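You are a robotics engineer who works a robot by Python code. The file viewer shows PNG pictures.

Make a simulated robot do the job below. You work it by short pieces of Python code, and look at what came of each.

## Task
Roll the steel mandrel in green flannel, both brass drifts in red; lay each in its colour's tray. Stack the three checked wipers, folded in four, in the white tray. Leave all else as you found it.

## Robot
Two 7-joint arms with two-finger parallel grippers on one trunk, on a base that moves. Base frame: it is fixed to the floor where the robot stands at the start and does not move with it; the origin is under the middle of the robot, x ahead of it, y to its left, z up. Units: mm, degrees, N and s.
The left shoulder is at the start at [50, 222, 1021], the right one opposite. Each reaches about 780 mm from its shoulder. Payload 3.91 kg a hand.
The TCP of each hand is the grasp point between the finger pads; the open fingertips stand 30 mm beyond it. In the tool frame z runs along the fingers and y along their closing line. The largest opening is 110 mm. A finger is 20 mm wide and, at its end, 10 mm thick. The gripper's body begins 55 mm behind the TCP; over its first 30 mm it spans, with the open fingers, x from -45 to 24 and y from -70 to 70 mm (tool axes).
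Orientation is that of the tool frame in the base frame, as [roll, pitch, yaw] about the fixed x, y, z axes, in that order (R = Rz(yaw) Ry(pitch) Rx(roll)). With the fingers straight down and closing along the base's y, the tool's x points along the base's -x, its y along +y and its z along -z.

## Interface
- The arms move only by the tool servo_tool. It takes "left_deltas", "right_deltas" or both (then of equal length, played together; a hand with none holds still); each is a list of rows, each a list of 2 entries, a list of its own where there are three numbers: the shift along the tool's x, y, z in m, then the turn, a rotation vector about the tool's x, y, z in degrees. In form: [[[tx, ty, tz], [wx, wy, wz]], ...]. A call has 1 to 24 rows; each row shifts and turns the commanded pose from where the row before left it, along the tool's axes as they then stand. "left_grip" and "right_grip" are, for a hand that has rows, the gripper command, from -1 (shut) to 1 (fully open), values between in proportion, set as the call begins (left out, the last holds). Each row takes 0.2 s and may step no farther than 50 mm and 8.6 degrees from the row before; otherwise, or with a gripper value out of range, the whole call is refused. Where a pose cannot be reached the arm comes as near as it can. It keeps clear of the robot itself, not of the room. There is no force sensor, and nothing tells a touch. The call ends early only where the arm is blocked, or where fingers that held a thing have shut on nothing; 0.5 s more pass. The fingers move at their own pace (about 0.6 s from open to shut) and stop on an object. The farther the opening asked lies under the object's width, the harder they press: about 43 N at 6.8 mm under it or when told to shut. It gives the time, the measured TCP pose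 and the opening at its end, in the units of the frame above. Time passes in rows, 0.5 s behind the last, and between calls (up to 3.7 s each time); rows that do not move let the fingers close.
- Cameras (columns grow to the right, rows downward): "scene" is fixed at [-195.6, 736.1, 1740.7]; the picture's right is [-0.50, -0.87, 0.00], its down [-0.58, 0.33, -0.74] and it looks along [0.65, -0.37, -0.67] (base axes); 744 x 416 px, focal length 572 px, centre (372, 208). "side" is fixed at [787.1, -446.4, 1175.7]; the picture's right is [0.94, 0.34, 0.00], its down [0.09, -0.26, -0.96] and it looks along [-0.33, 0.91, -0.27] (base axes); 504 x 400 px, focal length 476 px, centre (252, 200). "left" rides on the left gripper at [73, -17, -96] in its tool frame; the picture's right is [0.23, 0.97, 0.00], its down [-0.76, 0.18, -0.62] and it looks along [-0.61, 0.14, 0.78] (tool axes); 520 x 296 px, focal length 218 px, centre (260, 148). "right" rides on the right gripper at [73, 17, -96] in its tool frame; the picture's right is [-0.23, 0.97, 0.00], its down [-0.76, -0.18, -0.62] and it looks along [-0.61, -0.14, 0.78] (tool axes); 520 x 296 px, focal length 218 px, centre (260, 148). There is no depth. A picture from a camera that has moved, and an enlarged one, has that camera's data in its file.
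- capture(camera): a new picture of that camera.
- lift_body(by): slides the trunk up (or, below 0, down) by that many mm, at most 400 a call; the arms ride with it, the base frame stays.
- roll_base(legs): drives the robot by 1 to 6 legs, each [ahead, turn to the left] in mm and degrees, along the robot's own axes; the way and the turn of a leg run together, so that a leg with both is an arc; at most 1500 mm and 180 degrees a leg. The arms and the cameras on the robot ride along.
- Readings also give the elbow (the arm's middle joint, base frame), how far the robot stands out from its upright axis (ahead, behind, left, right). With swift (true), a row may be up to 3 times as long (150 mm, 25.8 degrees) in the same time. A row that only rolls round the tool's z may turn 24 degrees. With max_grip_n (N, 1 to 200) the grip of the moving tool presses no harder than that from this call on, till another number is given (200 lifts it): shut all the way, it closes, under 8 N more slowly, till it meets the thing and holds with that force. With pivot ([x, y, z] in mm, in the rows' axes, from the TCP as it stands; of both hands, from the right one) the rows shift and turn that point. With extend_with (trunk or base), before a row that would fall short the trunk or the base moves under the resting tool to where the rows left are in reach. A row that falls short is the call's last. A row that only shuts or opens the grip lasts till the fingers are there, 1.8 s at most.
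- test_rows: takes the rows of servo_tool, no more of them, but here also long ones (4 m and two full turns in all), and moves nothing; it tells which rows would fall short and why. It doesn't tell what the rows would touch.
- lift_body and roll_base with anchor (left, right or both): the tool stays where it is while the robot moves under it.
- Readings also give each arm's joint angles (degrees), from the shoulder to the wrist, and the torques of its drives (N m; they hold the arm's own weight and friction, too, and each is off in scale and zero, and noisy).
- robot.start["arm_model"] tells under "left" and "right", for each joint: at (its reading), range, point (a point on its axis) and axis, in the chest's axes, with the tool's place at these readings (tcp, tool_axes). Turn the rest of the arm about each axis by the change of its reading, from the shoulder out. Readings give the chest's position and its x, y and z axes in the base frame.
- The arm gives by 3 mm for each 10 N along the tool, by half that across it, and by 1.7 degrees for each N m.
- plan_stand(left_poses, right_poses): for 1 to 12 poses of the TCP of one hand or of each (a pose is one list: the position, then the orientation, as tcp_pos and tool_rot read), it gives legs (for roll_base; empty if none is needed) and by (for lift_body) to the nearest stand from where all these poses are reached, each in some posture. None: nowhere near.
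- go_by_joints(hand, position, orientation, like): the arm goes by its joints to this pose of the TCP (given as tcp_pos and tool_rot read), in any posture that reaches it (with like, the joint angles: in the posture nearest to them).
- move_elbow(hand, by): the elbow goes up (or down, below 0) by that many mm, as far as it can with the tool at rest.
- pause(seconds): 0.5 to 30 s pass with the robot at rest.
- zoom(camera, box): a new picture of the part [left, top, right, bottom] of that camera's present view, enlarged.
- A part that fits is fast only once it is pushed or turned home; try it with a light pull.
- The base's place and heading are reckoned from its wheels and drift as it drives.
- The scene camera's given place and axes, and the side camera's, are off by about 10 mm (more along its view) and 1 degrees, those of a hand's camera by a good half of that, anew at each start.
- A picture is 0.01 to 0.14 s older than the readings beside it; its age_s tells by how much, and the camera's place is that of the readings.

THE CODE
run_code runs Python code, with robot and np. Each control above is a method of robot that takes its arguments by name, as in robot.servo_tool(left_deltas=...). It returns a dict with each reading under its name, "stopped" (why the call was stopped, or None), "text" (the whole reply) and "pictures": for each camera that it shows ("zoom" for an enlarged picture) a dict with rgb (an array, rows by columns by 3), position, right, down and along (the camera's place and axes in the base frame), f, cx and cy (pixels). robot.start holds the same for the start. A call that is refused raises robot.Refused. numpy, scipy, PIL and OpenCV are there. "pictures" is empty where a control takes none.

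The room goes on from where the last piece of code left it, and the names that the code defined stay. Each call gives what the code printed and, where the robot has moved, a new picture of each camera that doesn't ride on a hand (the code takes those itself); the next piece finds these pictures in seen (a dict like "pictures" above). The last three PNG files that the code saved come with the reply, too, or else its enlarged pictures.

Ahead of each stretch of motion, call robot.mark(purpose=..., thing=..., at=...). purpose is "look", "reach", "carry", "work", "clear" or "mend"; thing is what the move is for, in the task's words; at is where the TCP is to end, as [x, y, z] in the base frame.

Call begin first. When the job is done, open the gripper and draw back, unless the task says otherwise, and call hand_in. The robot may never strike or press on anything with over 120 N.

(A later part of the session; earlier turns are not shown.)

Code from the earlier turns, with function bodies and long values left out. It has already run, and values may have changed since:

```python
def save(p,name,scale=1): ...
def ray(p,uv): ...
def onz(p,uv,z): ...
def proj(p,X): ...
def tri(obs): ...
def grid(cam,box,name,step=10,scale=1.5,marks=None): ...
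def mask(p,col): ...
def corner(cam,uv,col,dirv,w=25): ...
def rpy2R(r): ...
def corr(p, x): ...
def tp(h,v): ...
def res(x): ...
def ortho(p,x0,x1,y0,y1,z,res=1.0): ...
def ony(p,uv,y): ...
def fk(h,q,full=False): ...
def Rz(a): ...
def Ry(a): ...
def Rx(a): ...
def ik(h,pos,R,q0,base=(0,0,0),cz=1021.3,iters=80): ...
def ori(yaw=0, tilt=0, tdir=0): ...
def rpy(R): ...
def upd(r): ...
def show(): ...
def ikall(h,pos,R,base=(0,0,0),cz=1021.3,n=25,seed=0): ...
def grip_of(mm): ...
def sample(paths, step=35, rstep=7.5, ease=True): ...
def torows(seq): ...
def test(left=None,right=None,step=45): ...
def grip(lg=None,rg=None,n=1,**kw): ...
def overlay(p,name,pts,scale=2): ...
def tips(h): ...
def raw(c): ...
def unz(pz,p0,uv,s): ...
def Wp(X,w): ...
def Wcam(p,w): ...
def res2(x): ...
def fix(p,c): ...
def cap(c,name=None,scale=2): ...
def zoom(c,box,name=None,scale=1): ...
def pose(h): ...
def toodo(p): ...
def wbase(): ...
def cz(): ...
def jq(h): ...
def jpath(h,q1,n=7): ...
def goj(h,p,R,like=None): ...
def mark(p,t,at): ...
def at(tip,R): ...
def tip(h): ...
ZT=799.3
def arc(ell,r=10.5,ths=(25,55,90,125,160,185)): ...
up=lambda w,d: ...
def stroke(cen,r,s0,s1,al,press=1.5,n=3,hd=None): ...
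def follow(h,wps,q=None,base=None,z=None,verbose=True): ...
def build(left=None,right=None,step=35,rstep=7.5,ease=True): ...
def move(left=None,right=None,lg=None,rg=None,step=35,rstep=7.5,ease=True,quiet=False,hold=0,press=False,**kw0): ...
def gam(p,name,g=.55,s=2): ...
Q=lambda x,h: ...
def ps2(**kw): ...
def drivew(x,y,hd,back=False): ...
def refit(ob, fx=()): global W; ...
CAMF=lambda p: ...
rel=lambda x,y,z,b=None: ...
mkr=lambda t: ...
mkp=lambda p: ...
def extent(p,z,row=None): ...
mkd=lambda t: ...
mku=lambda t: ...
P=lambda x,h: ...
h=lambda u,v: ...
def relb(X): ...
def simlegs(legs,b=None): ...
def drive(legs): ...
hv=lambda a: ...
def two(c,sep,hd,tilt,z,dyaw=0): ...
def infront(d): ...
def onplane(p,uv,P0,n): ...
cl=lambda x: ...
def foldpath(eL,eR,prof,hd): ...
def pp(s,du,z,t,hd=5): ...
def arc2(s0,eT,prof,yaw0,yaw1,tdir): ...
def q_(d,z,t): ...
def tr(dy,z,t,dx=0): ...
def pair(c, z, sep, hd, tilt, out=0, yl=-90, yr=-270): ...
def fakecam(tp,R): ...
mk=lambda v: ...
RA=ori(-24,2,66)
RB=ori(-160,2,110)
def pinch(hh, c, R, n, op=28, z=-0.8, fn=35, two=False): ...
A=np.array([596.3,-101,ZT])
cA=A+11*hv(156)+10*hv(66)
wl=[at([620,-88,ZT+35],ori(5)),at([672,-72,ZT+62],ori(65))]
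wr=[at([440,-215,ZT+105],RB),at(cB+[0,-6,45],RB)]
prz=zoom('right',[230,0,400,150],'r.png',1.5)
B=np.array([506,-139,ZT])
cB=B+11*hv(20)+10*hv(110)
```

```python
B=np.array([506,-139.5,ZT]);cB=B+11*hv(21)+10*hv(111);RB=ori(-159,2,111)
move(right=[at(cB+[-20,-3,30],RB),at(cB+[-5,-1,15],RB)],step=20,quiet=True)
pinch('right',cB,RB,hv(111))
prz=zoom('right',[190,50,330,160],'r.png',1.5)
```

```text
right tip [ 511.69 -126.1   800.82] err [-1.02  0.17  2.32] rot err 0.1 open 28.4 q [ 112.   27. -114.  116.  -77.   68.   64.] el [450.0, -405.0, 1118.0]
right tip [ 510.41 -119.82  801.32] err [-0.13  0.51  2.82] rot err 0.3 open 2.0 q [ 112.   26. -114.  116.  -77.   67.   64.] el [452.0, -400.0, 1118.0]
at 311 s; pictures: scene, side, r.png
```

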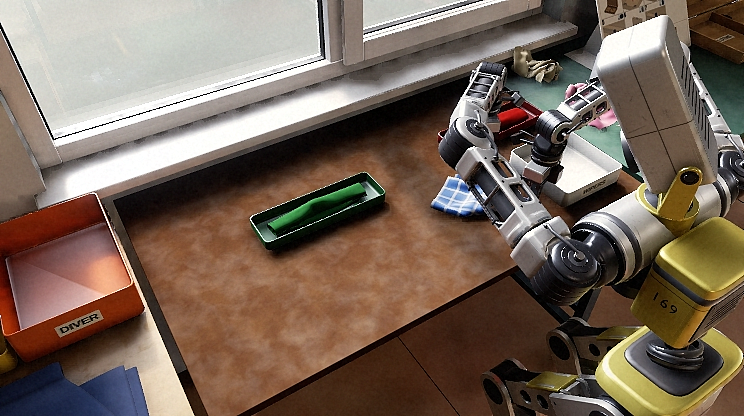

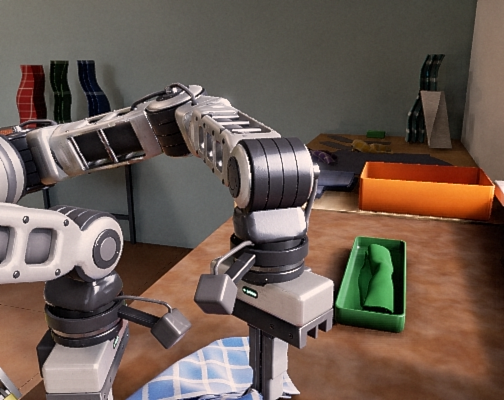

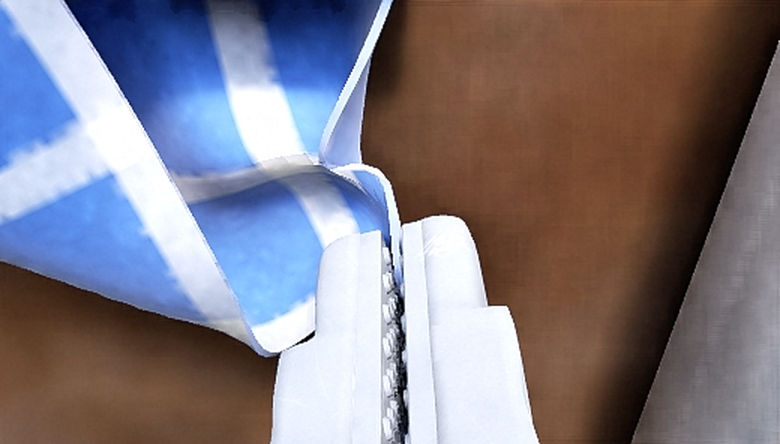

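```python
def two2(c,sep,hd,tilt,z,yl,yr):
    c=np.array([c[0],c[1],ZT+z]);v=hv(hd+90)
    return at(c+v*sep/2,ori(hd+yl,tilt,hd)),at(c-v*sep/2,ori(hd+yr,tilt,hd))
L3,R3=two2((610,10),240,2,22,290,90,-90)
wl=[at([672,-45,ZT+95],ori(78,2,2)),at([668,5,ZT+140],ori(88,6,2)),at([640,88,ZT+220],ori(92,14,2)),L3]
wr=[at([505,-125,ZT+55],ori(-148)),at([508,-132,ZT+115],ori(-125,6,2)),at([552,-122,ZT+215],ori(-100,14,2)),R3]
test(left=wl,right=wr);follow('left',wl);follow('right',wr)
move(left=wl,right=wr,step=30)
ps=zoom('scene',[380,40,620,260],'z1.png',2);pd=cap('side','z2.png')
```

```text
every row is in reach
   [671. -45. 924.] [ 110.    5. -106.   64.  113.  -86.  131.] 0.1 [ 475.  173. 1121.]
   [665.   5. 969.] [ 118.   15. -107.   73.  113.  -86.  140.] 0.2 [ 454.  221. 1152.]
   [ 633.   88. 1048.] [ 130.   31. -106.   88.  112.  -89.  143.] 0.0 [ 396.  298. 1187.]
   [ 595.  130. 1117.] [ 140.   40. -104.   94.  111.  -93.  142.] 0.3 [ 347.  336. 1202.]
   [ 505. -125.  884.] [ 118.   27. -110.  117.  -70.   74.   52.] 0.1 [ 459. -401. 1145.]
   [ 505. -132.  944.] [ 124.   30. -104.  118.  -68.   80.   30.] 0.2 [ 438. -415. 1169.]
   [ 545. -122. 1043.] [131.  27. -97. 104. -66.  90.  -2.] 0.0 [ 424. -401. 1199.]
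   [ 603. -110. 1117.] [133.  21. -95.  86. -70.  94. -25.] 0.0 [ 422. -369. 1217.]
left tip [ 604.58  130.47 1087.73] err [-1.09  0.6  -1.52] rot err 0.4 open 2.0 q [ 139.   41. -103.   95.  111.  -93.  142.] el [329.0, 335.0, 1199.0]
right tip [ 614.32 -111.   1089.75] err [ 0.23 -1.21  0.48] rot err 0.4 open 1.8 q [131.  21. -92.  86. -73.  96. -24.] el [409.0, -374.0, 1208.0]
at 315 s; pictures: scene, side, z1.png, z2.png
```

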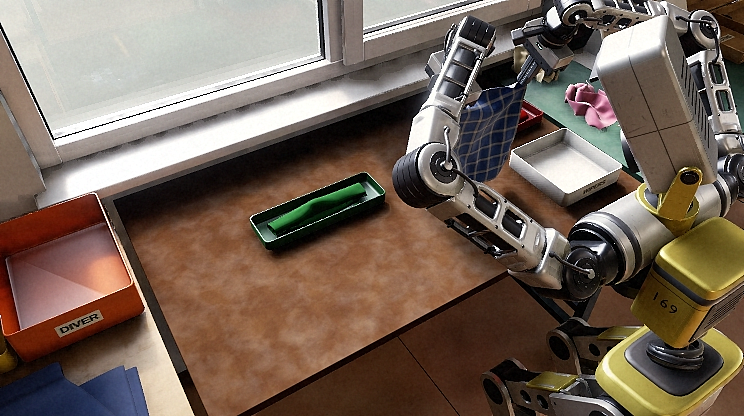

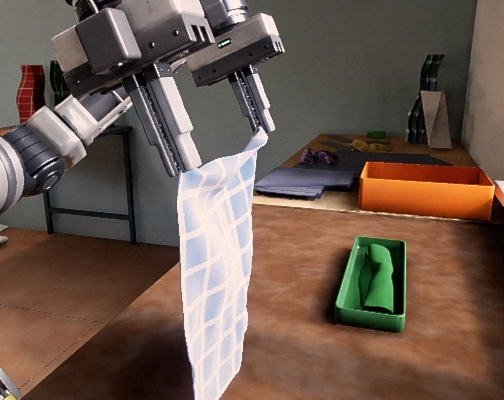

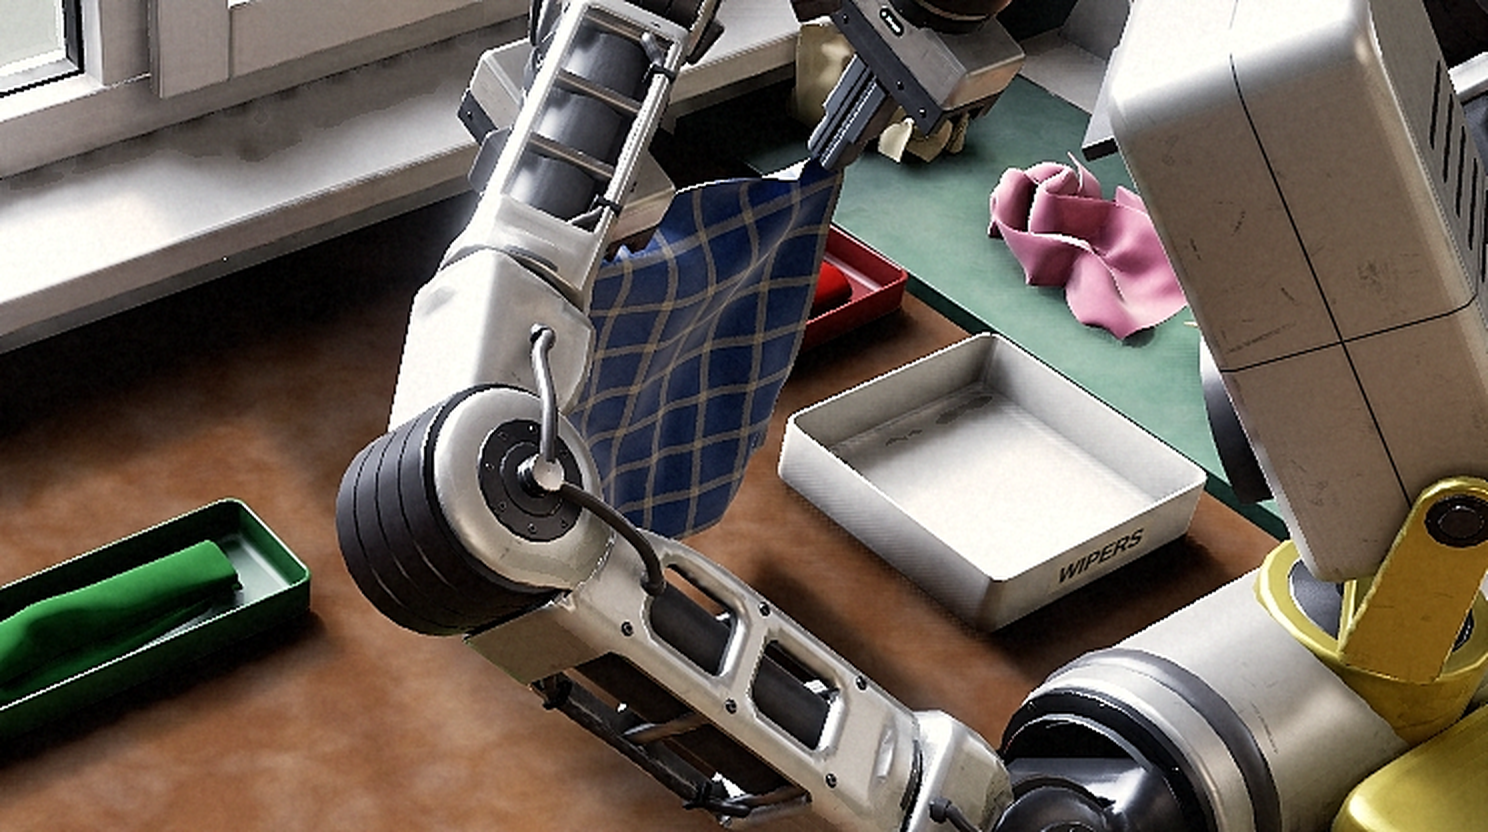

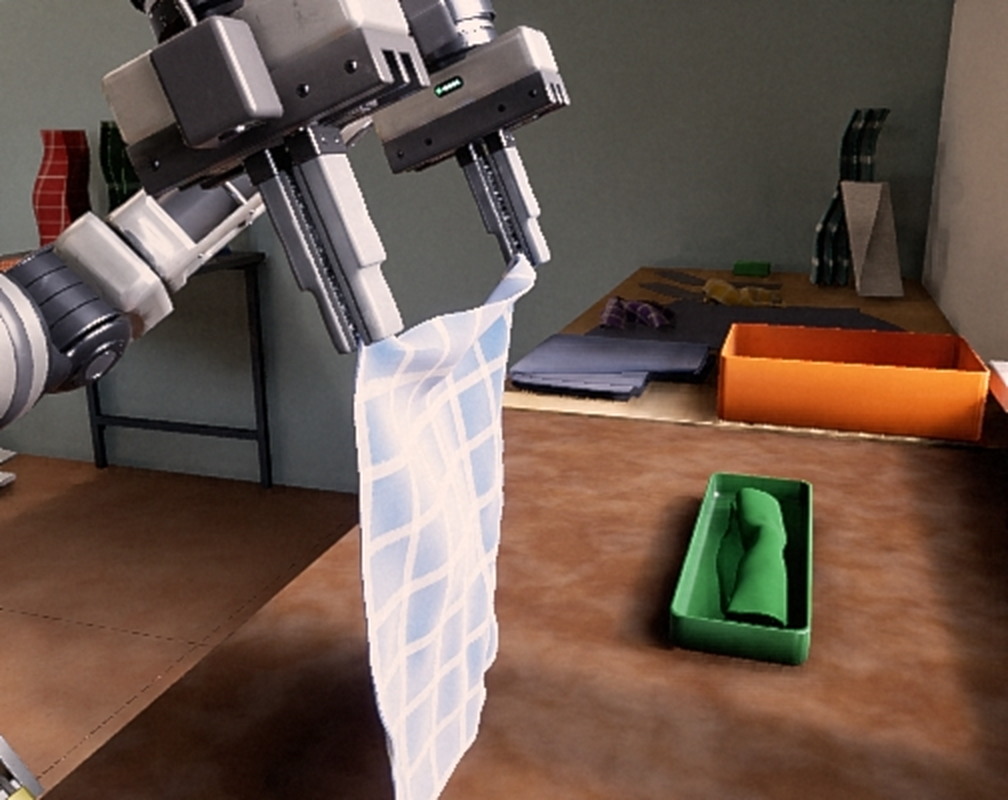

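```python
p1=zoom('side',[150,150,250,260],'z1.png',1.5);gam(p1,'z1.png',1.6,1.5)
p2=zoom('side',[220,110,295,200],'z2.png',1.5);gam(p2,'z2.png',1.6,1.5)
print(tips('left'),tips('right'))
```

```text
{'l+1+1': array([ 604.03,  120.44, 1087.39]), 'l+1-1': array([ 605.89,  120.51, 1088.13]), 'l-1+1': array([ 603.27,  140.42, 1087.32]), 'l-1-1': array([ 605.13,  140.5 , 1088.06])} {'r+1+1': array([ 614.81, -100.98, 1090.13]), 'r+1-1': array([ 613.14, -101.03, 1089.46]), 'r-1+1': array([ 615.5 , -120.96, 1090.03]), 'r-1-1': array([ 613.83, -121.02, 1089.36])}
at 318 s; pictures: z1.png, z2.png
```

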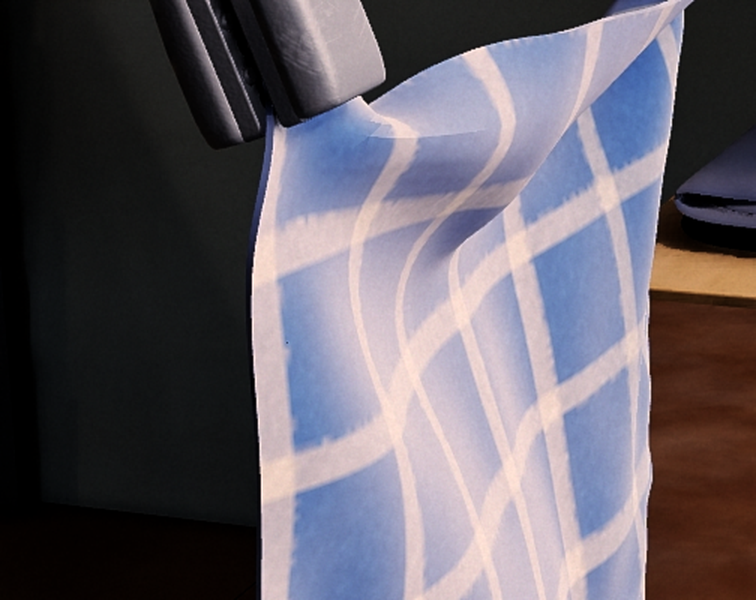

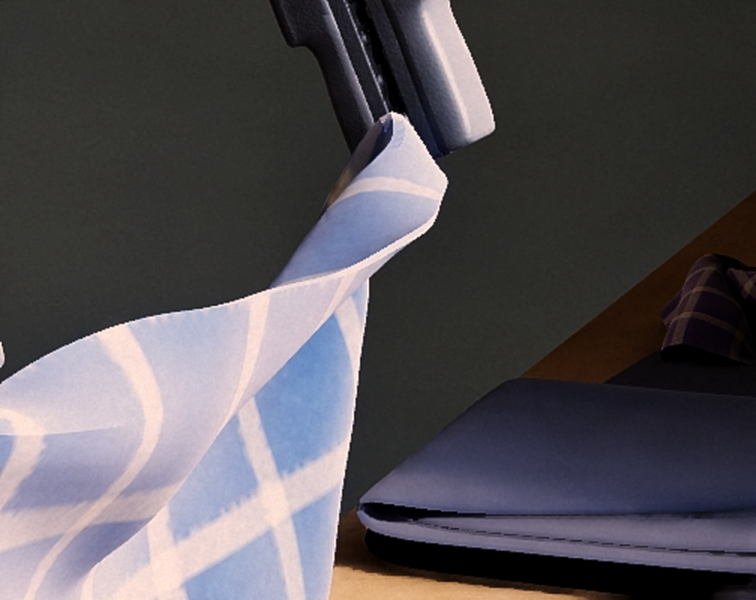

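```python
for uv in [(660,165),(645,338),(648,490)]: print('L',onplane(p1,np.array(uv)/1.5,np.array([0,143,0]),np.array([0,1,0.])))
for uv in [(253,268),(261,488)]: print('R',onplane(p1,np.array(uv)/1.5,np.array([0,-122,0]),np.array([0,1,0.])))
hd=2.0
cl=lambda x: np.array([x,8+(x-545)*np.tan(np.radians(hd))])
seq=[(690,280,25,243,90),(680,258,25,244,90),(645,232,25,244,90),(585,188,23,244,90),(520,138,17,244,88),(455,92,6,244,84),(405,76,-4,244,80)]
WL,WR=zip(*[two2(cl(x),s,hd,t,z,yl,-90) for x,z,t,s,yl in seq])
test(left=list(WL),right=list(WR));follow('left',WL);follow('right',WR);
```

```text
L [ 577.53  143.   1022.45]
L [573.34 143.   976.98]
L [573.97 143.   935.95]
R [ 609.23 -122.   1069.59]
R [ 608.8  -122.   1035.05]
every row is in reach
   [ 673.  134. 1106.] [ 132.   34. -104.   80.  105.  -88.  134.] 0.0 [ 384.  310. 1191.]
   [ 663.  134. 1084.] [ 131.   37. -105.   86.  103.  -86.  137.] 0.0 [ 379.  323. 1184.]
   [ 628.  133. 1058.] [ 132.   42. -106.   99.  102.  -84.  144.] 0.1 [ 363.  345. 1176.]
   [ 569.  131. 1015.] [ 134.   49. -107.  116.  102.  -83.  154.] 0.1 [ 342.  372. 1162.]
   [507. 129. 966.] [ 133.   54. -109.  129.  103.  -83.  160.] 0.2 [ 329.  388. 1148.]
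   [448. 127. 921.] [ 130.   56. -111.  137.  108.  -82.  160.] 0.2 [ 328.  396. 1133.]
   [403. 125. 905.] [ 128.   57. -111.  141.  115.  -84.  158.] 0.1 [ 329.  399. 1124.]
   [ 682. -109. 1106.] [125.  15. -94.  71. -80.  92. -35.] 0.0 [ 452. -342. 1190.]
   [ 672. -110. 1084.] [124.  18. -95.  78. -81.  90. -31.] 0.0 [ 453. -355. 1183.]
   [ 637. -111. 1058.] [124.  22. -95.  90. -82.  89. -22.] 0.1 [ 449. -377. 1180.]
   [ 578. -113. 1015.] [123.  27. -95. 107. -81.  87. -10.] 0.2 [ 445. -398. 1172.]
   [ 515. -115.  966.] [121.  28. -95. 120. -78.  85.   1.] 0.2 [ 449. -405. 1161.]
   [ 456. -117.  921.] [117.  28. -95. 127. -73.  83.   7.] 0.3 [ 459. -404. 1142.]
   [ 411. -119.  905.] [113.  28. -95. 130. -66.  81.  10.] 0.1 [ 466. -402. 1129.]
at 318 s; pictures: scene, side
```

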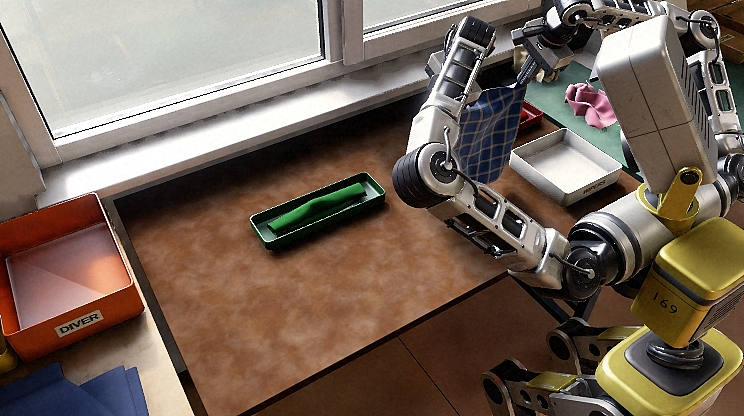

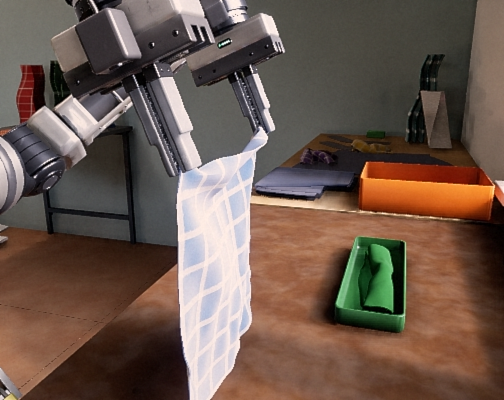

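```python
seq=[(690,282,25,243,90),(680,260,25,244,90),(645,234,25,244,90),(585,190,23,244,90),(520,140,16,244,88),(458,95,4,244,84),(412,78,-6,244,80)]
WL,WR=zip(*[two2(cl(x),s,hd,t,z,yl,-90) for x,z,t,s,yl in seq])
mark('work','blue checked wiper',WL[-1][0])
move(left=list(WL),right=list(WR),step=21)
ps=zoom('scene',[370,110,560,270],'z1.png',2);pd=zoom('side',[20,200,330,400],'z2.png',2);gam(pd,'z2.png',1.3,2);pr=cap('right','r.png')
```

```text
left tip [409.95 125.52 876.44] err [ 1.93  0.15 -0.84] rot err 0.6 open 2.0 q [ 127.   56. -112.  138.  116.  -84.  155.] el [315.0, 392.0, 1126.0]
right tip [ 416.94 -118.94  876.15] err [ 0.52 -0.27 -1.14] rot err 0.4 open 1.5 q [115.  28. -97. 127. -64.  81.   6.] el [443.0, -406.0, 1133.0]
at 323 s; pictures: scene, side, z1.png, z2.png, r.png
```

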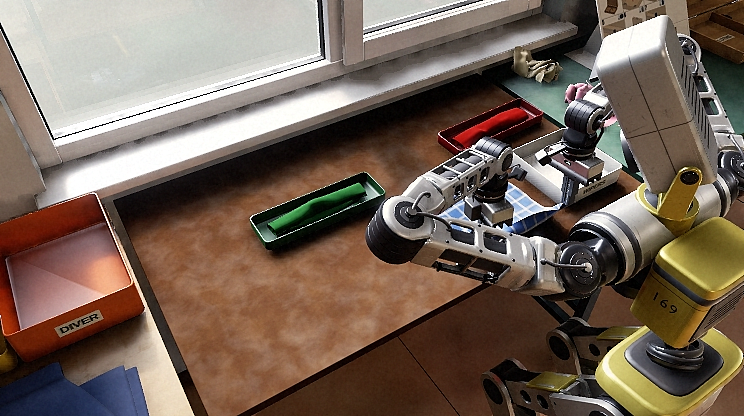

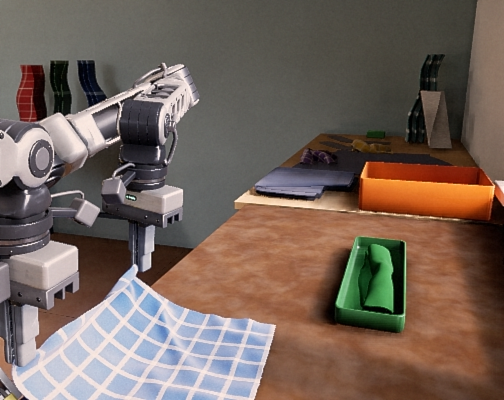

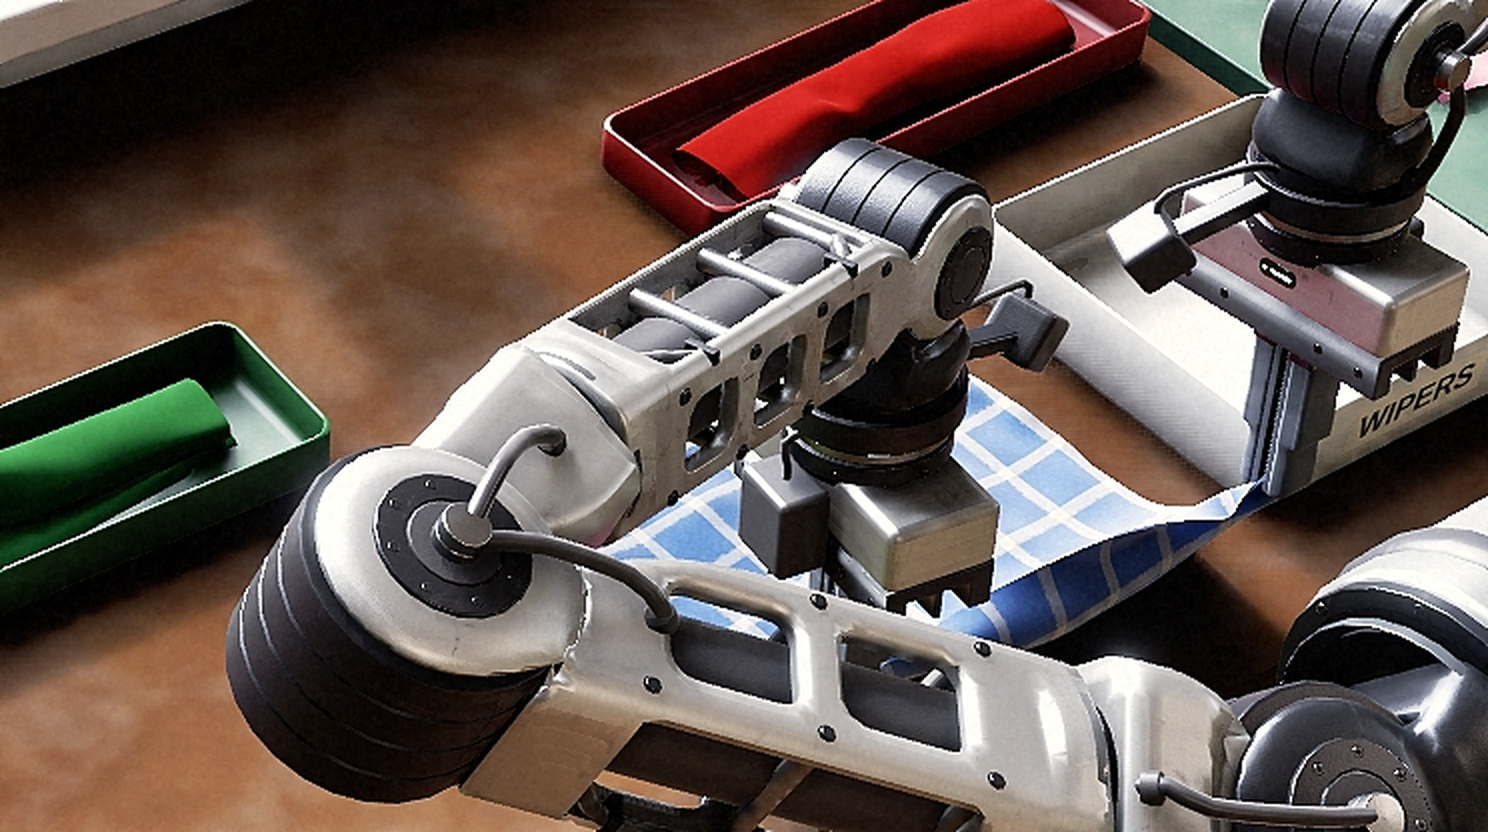

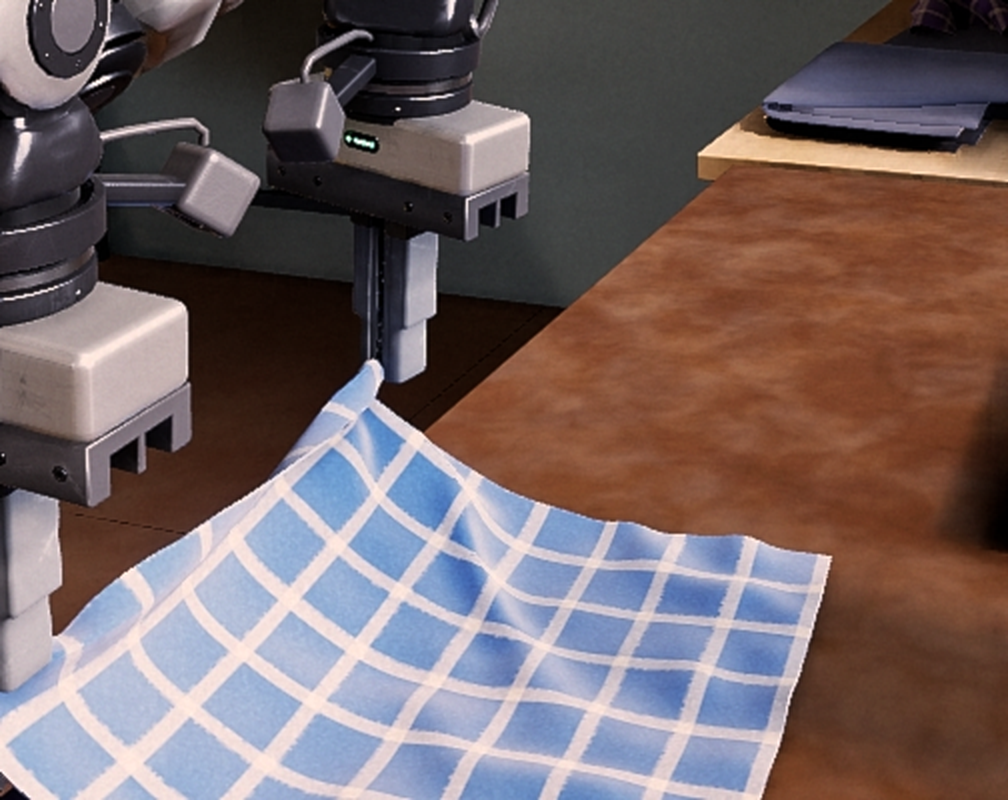

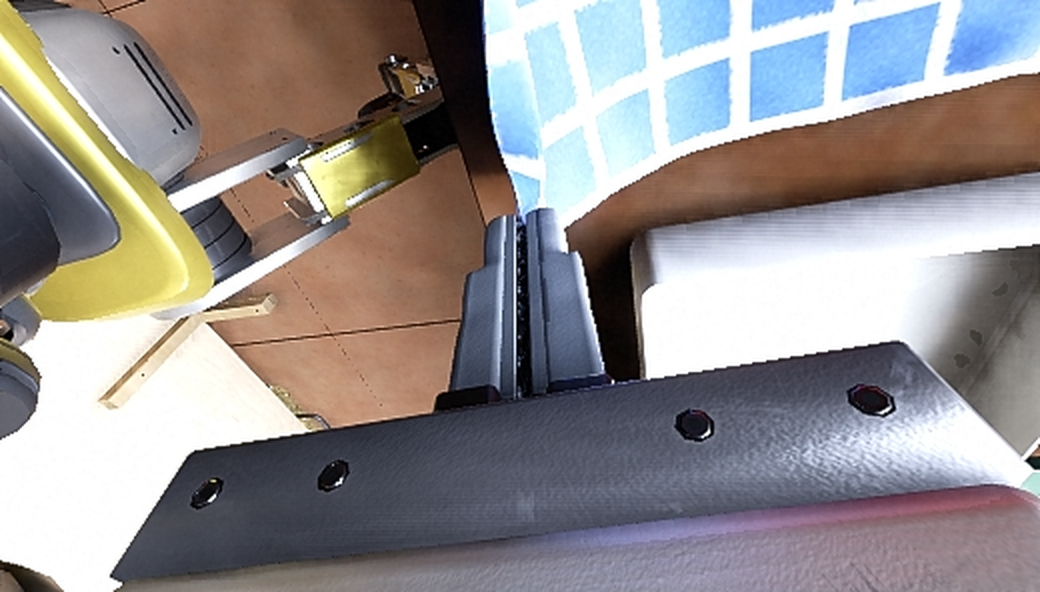

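```python
ortho(pd,420,700,-160,180,801,0.35).save('o1.png')
ortho(zoom('right',[300,0,520,125]),420,700,-160,180,801,0.35).save('o2.png')
pl=cap('left');ortho(zoom('left',[0,0,260,148]),420,700,-160,180,801,0.35).save('o3.png')
print(onz(pd,h(832,557),801),onz(pd,h(762,798),801))
```

```text
[610.52 155.35 801.  ] [634.52  -8.55 801.  ]
at 323 s; pictures: o1.png, o2.png, o3.png
```

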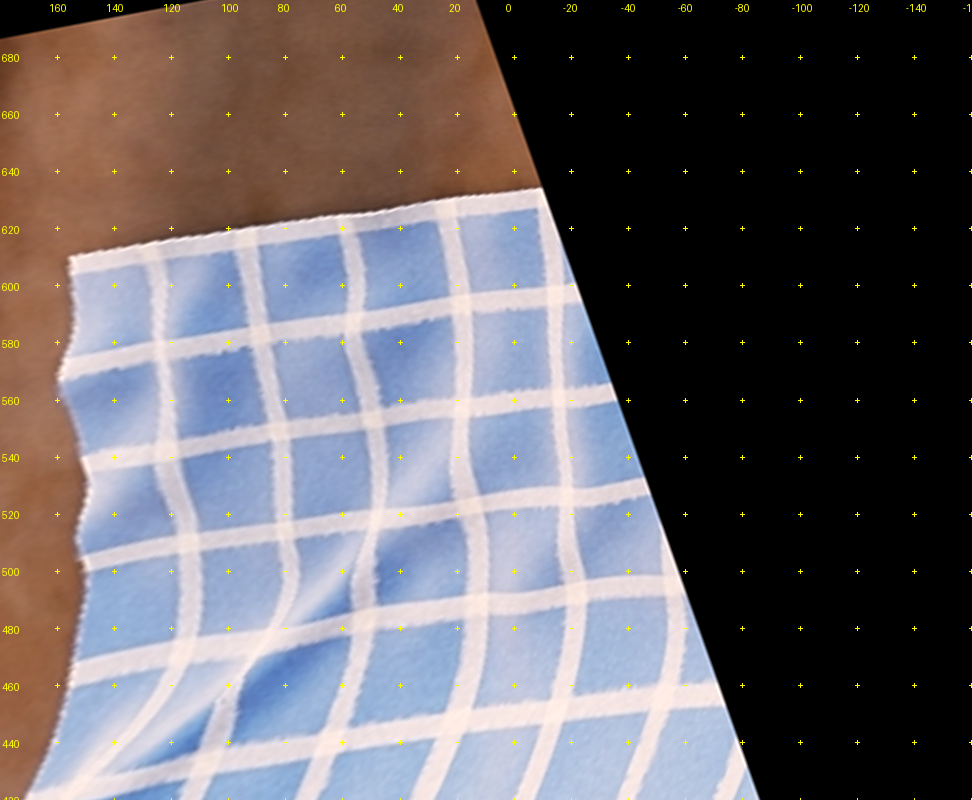

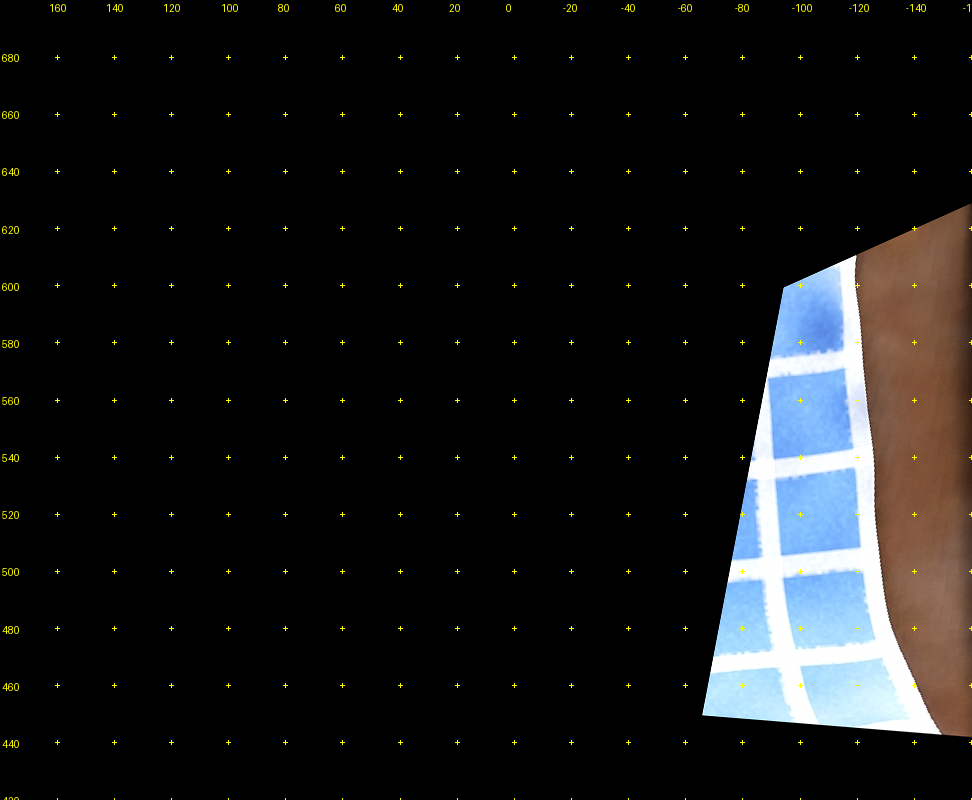

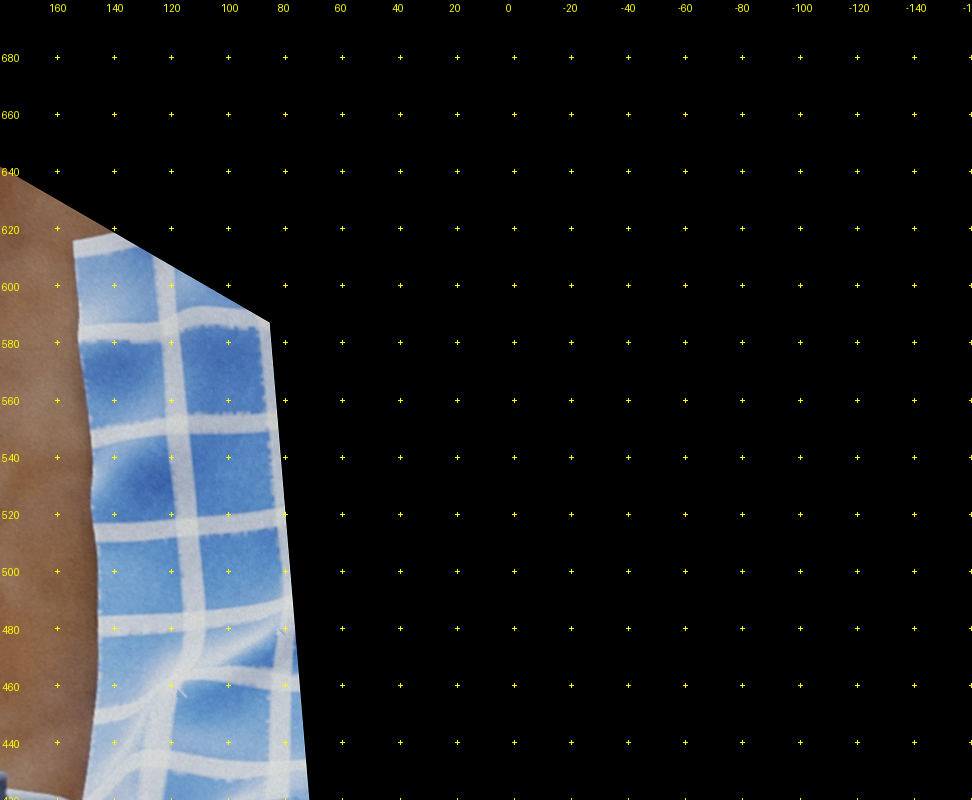

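```python
Dc=np.array([614,154,ZT]);Cc=np.array([644.5,-116,ZT]);u=hv(4.5);v=hv(94.5)
eL=Dc-11.5*v-35*u;eR=Cc+11.5*v-14*u;print(eL,eR,np.linalg.norm(eL-eR))
def foldpath2(eL,eR,prof,hd,yl,yr,zs=(1,1)):
    sL=tip('left');sR=tip('right');WL=[];WR=[]
    for f,z,t in prof:
        for s,e,Wl,y,k in((sL,eL,WL,yl,zs[0]),(sR,eR,WR,yr,zs[1])):
            p=s*(1-f)+e*f;p[2]=ZT+11+(z-11)*k;Wl.append(at(p,ori(hd+y(f),t,hd)))
    return WL,WR
prof=[(.2,100,-6),(.45,106,-9),(.68,88,-14),(.86,53,-18),(.96,25,-21),(1,11,-22)]
WL,WR=foldpath2(eL,eR,prof,4.5,lambda f:78+12*min(1,f*1.5),lambda f:-90,zs=(.85,1))
print([round(np.linalg.norm((a[0]+30*a[1][:,2])-(b[0]+30*b[1][:,2]))) for a,b in zip(WL,WR)])
test(left=WL,right=WR)
```

```text
[580.01 139.79 799.3 ] [ 629.64 -105.63  799.3 ] 250.39126095510355
[246, 247, 248, 249, 250, 250]
every row is in reach
at 323 s; pictures: scene, side
```

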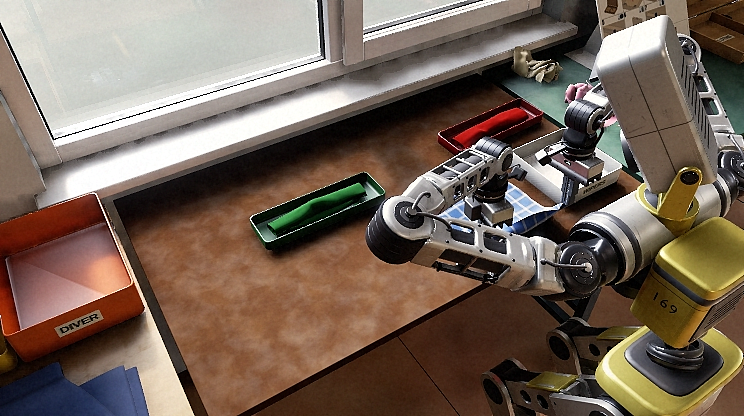

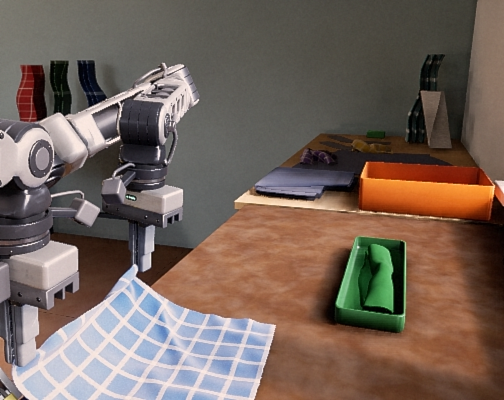

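```python
eL=Dc-14*v-35*u
WL,WR=foldpath2(eL,eR,prof,4.5,lambda f:78+12*min(1,f*1.5),lambda f:-90,zs=(.85,1))
mark('work','blue checked wiper',WL[-1][0])
move(left=WL,right=WR,step=20)
ps=zoom('scene',[390,140,560,260],'z1.png',2);pd=zoom('side',[90,250,330,400],'z2.png',2);gam(pd,'z2.png',1.3,2);pr=cap('right','r.png');pl=cap('left')
```

```text
left tip [579.01 136.7  809.84] err [-1.04 -0.65 -0.52] rot err 0.4 open 2.0 q [ 106.   33. -117.   82.  122.  -90.  133.] el [421.0, 308.0, 1084.9]
right tip [ 629.26 -105.14  809.88] err [-0.38  0.45 -0.42] rot err 0.1 open 1.5 q [  95.    8. -102.   56.  -64.   99.  -45.] el [487.0, -306.0, 1043.0]
at 327 s; pictures: scene, side, z1.png, z2.png, r.png
```

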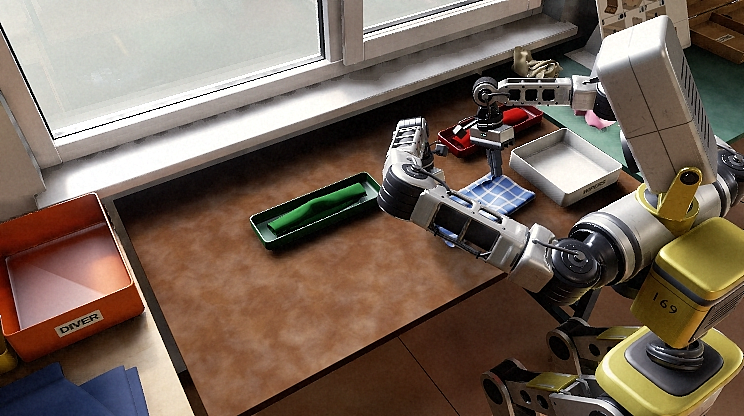

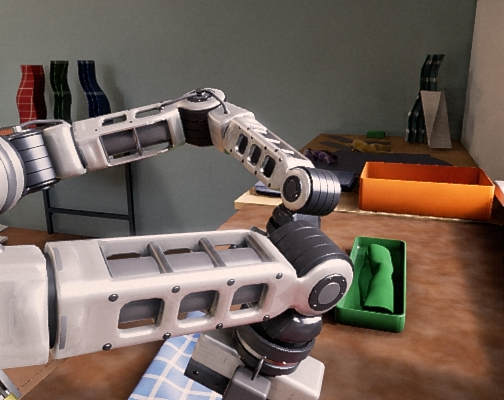

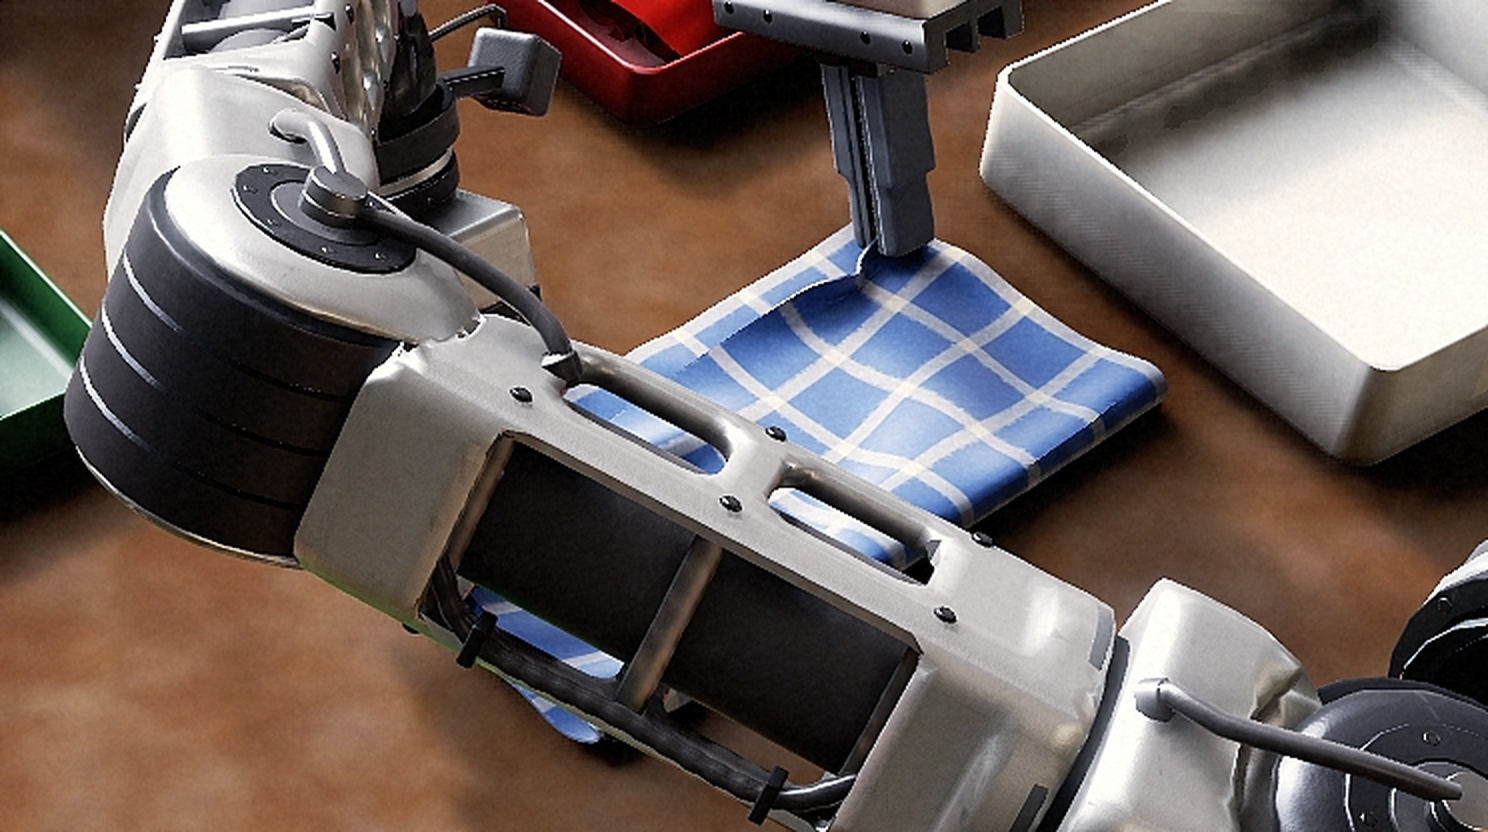

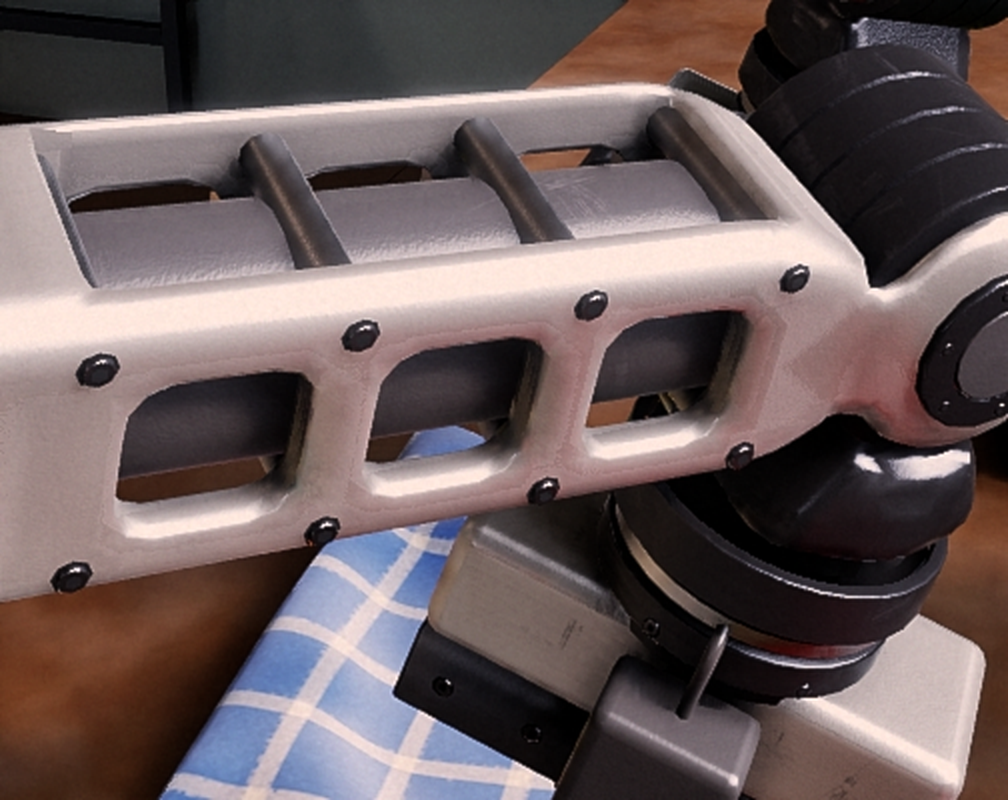

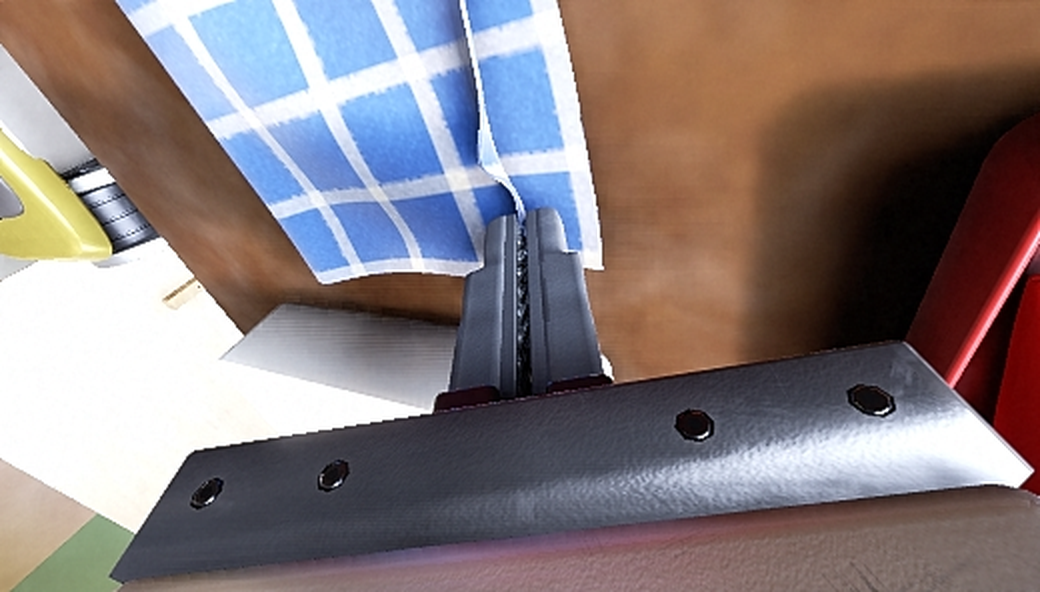

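```python
ortho(zoom('right',[50,0,330,160]),480,680,-150,-20,802,0.22).save('o1.png')
plz=zoom('left',[150,0,480,188],'l.png',2)
ortho(plz,440,640,50,180,802,0.22).save('o2.png')
```

```text
at 327 s; pictures: o1.png, l.png, o2.png
```

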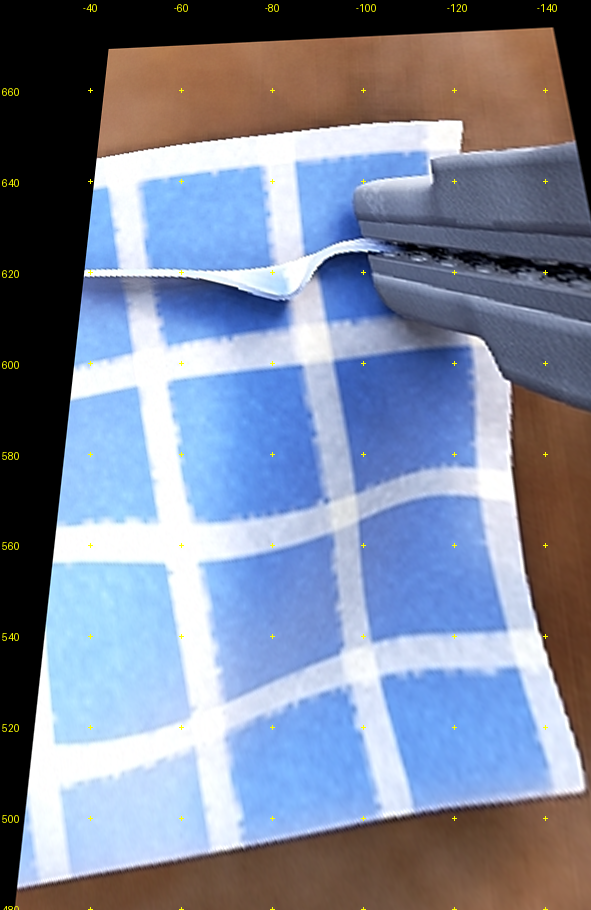

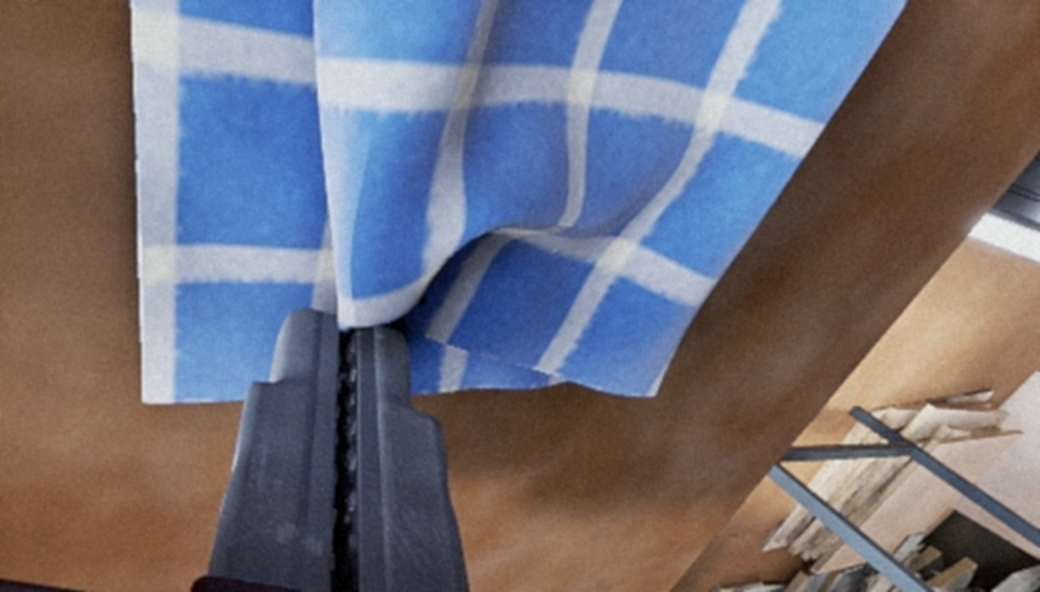

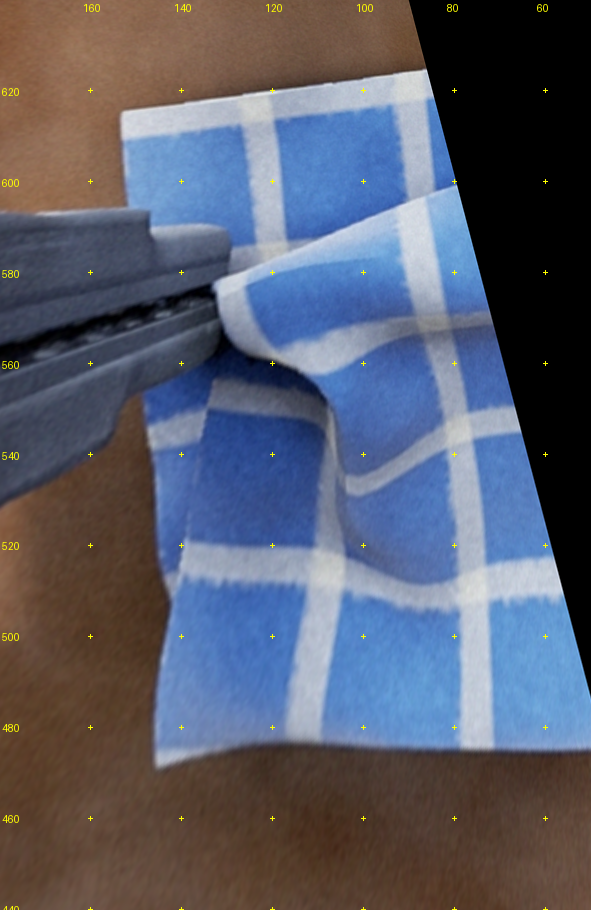

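```python
sL=tip('left');sR=tip('right')
def pq(s,du,dv,z,t,yaw,hd=4.5):
    p=s+du*hv(hd)+dv*hv(hd+90);p[2]=ZT+z;return at(p,ori(hd+yaw,t,hd))
move(left=[pq(sL,3,5,12,-22,90)],right=[pq(sR,16,1,11,-22,-90)],step=10,quiet=True)
grip(lg=15,rg=15,max_grip_n=200)
mark('clear','blue checked wiper',sR+[40,0,90])
WL=[pq(sL,28,7,17,-22,90),pq(sL,44,7,52,-18,90)]
WR=[pq(sR,34,1,19,-22,-90),pq(sR,48,1,55,-18,-90)]
move(left=WL,right=WR,step=20,quiet=True)
mark('reach','blue checked wiper',[520,-115,ZT+30])
wl=[at([560,60,ZT+85],ori(48,-5,4)),at([505,-95,ZT+80],ori(6))]
wr=[at([668,-108,ZT+75],ori(-130,-8,4)),at([648,-100,ZT+80],ori(-174))]
test(left=wl,right=wr)
move(left=wl,right=wr,lg=30,rg=30,step=32,rstep=8.3)
pl=cap('left','l.png');pr=cap('right','r.png');pd=zoom('side',[90,250,330,400],'z2.png',2)
```

```text
open 15.0 15.6 None
every row is in reach
left tip [503.88 -94.49 878.2 ] err [-1.27  0.44 -1.1 ] rot err 0.3 open 29.9 q [113.   9. -98. 101. 111. -82.  93.] el [449.0, 186.0, 1134.0]
right tip [647.56 -99.97 878.9 ] err [-0.55  0.02 -0.4 ] rot err 0.4 open 29.7 q [ 114.   14. -112.   77.  -64.   81.   53.] el [463.0, -339.0, 1134.0]
at 333 s; pictures: scene, side, l.png, r.png, z2.png
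```

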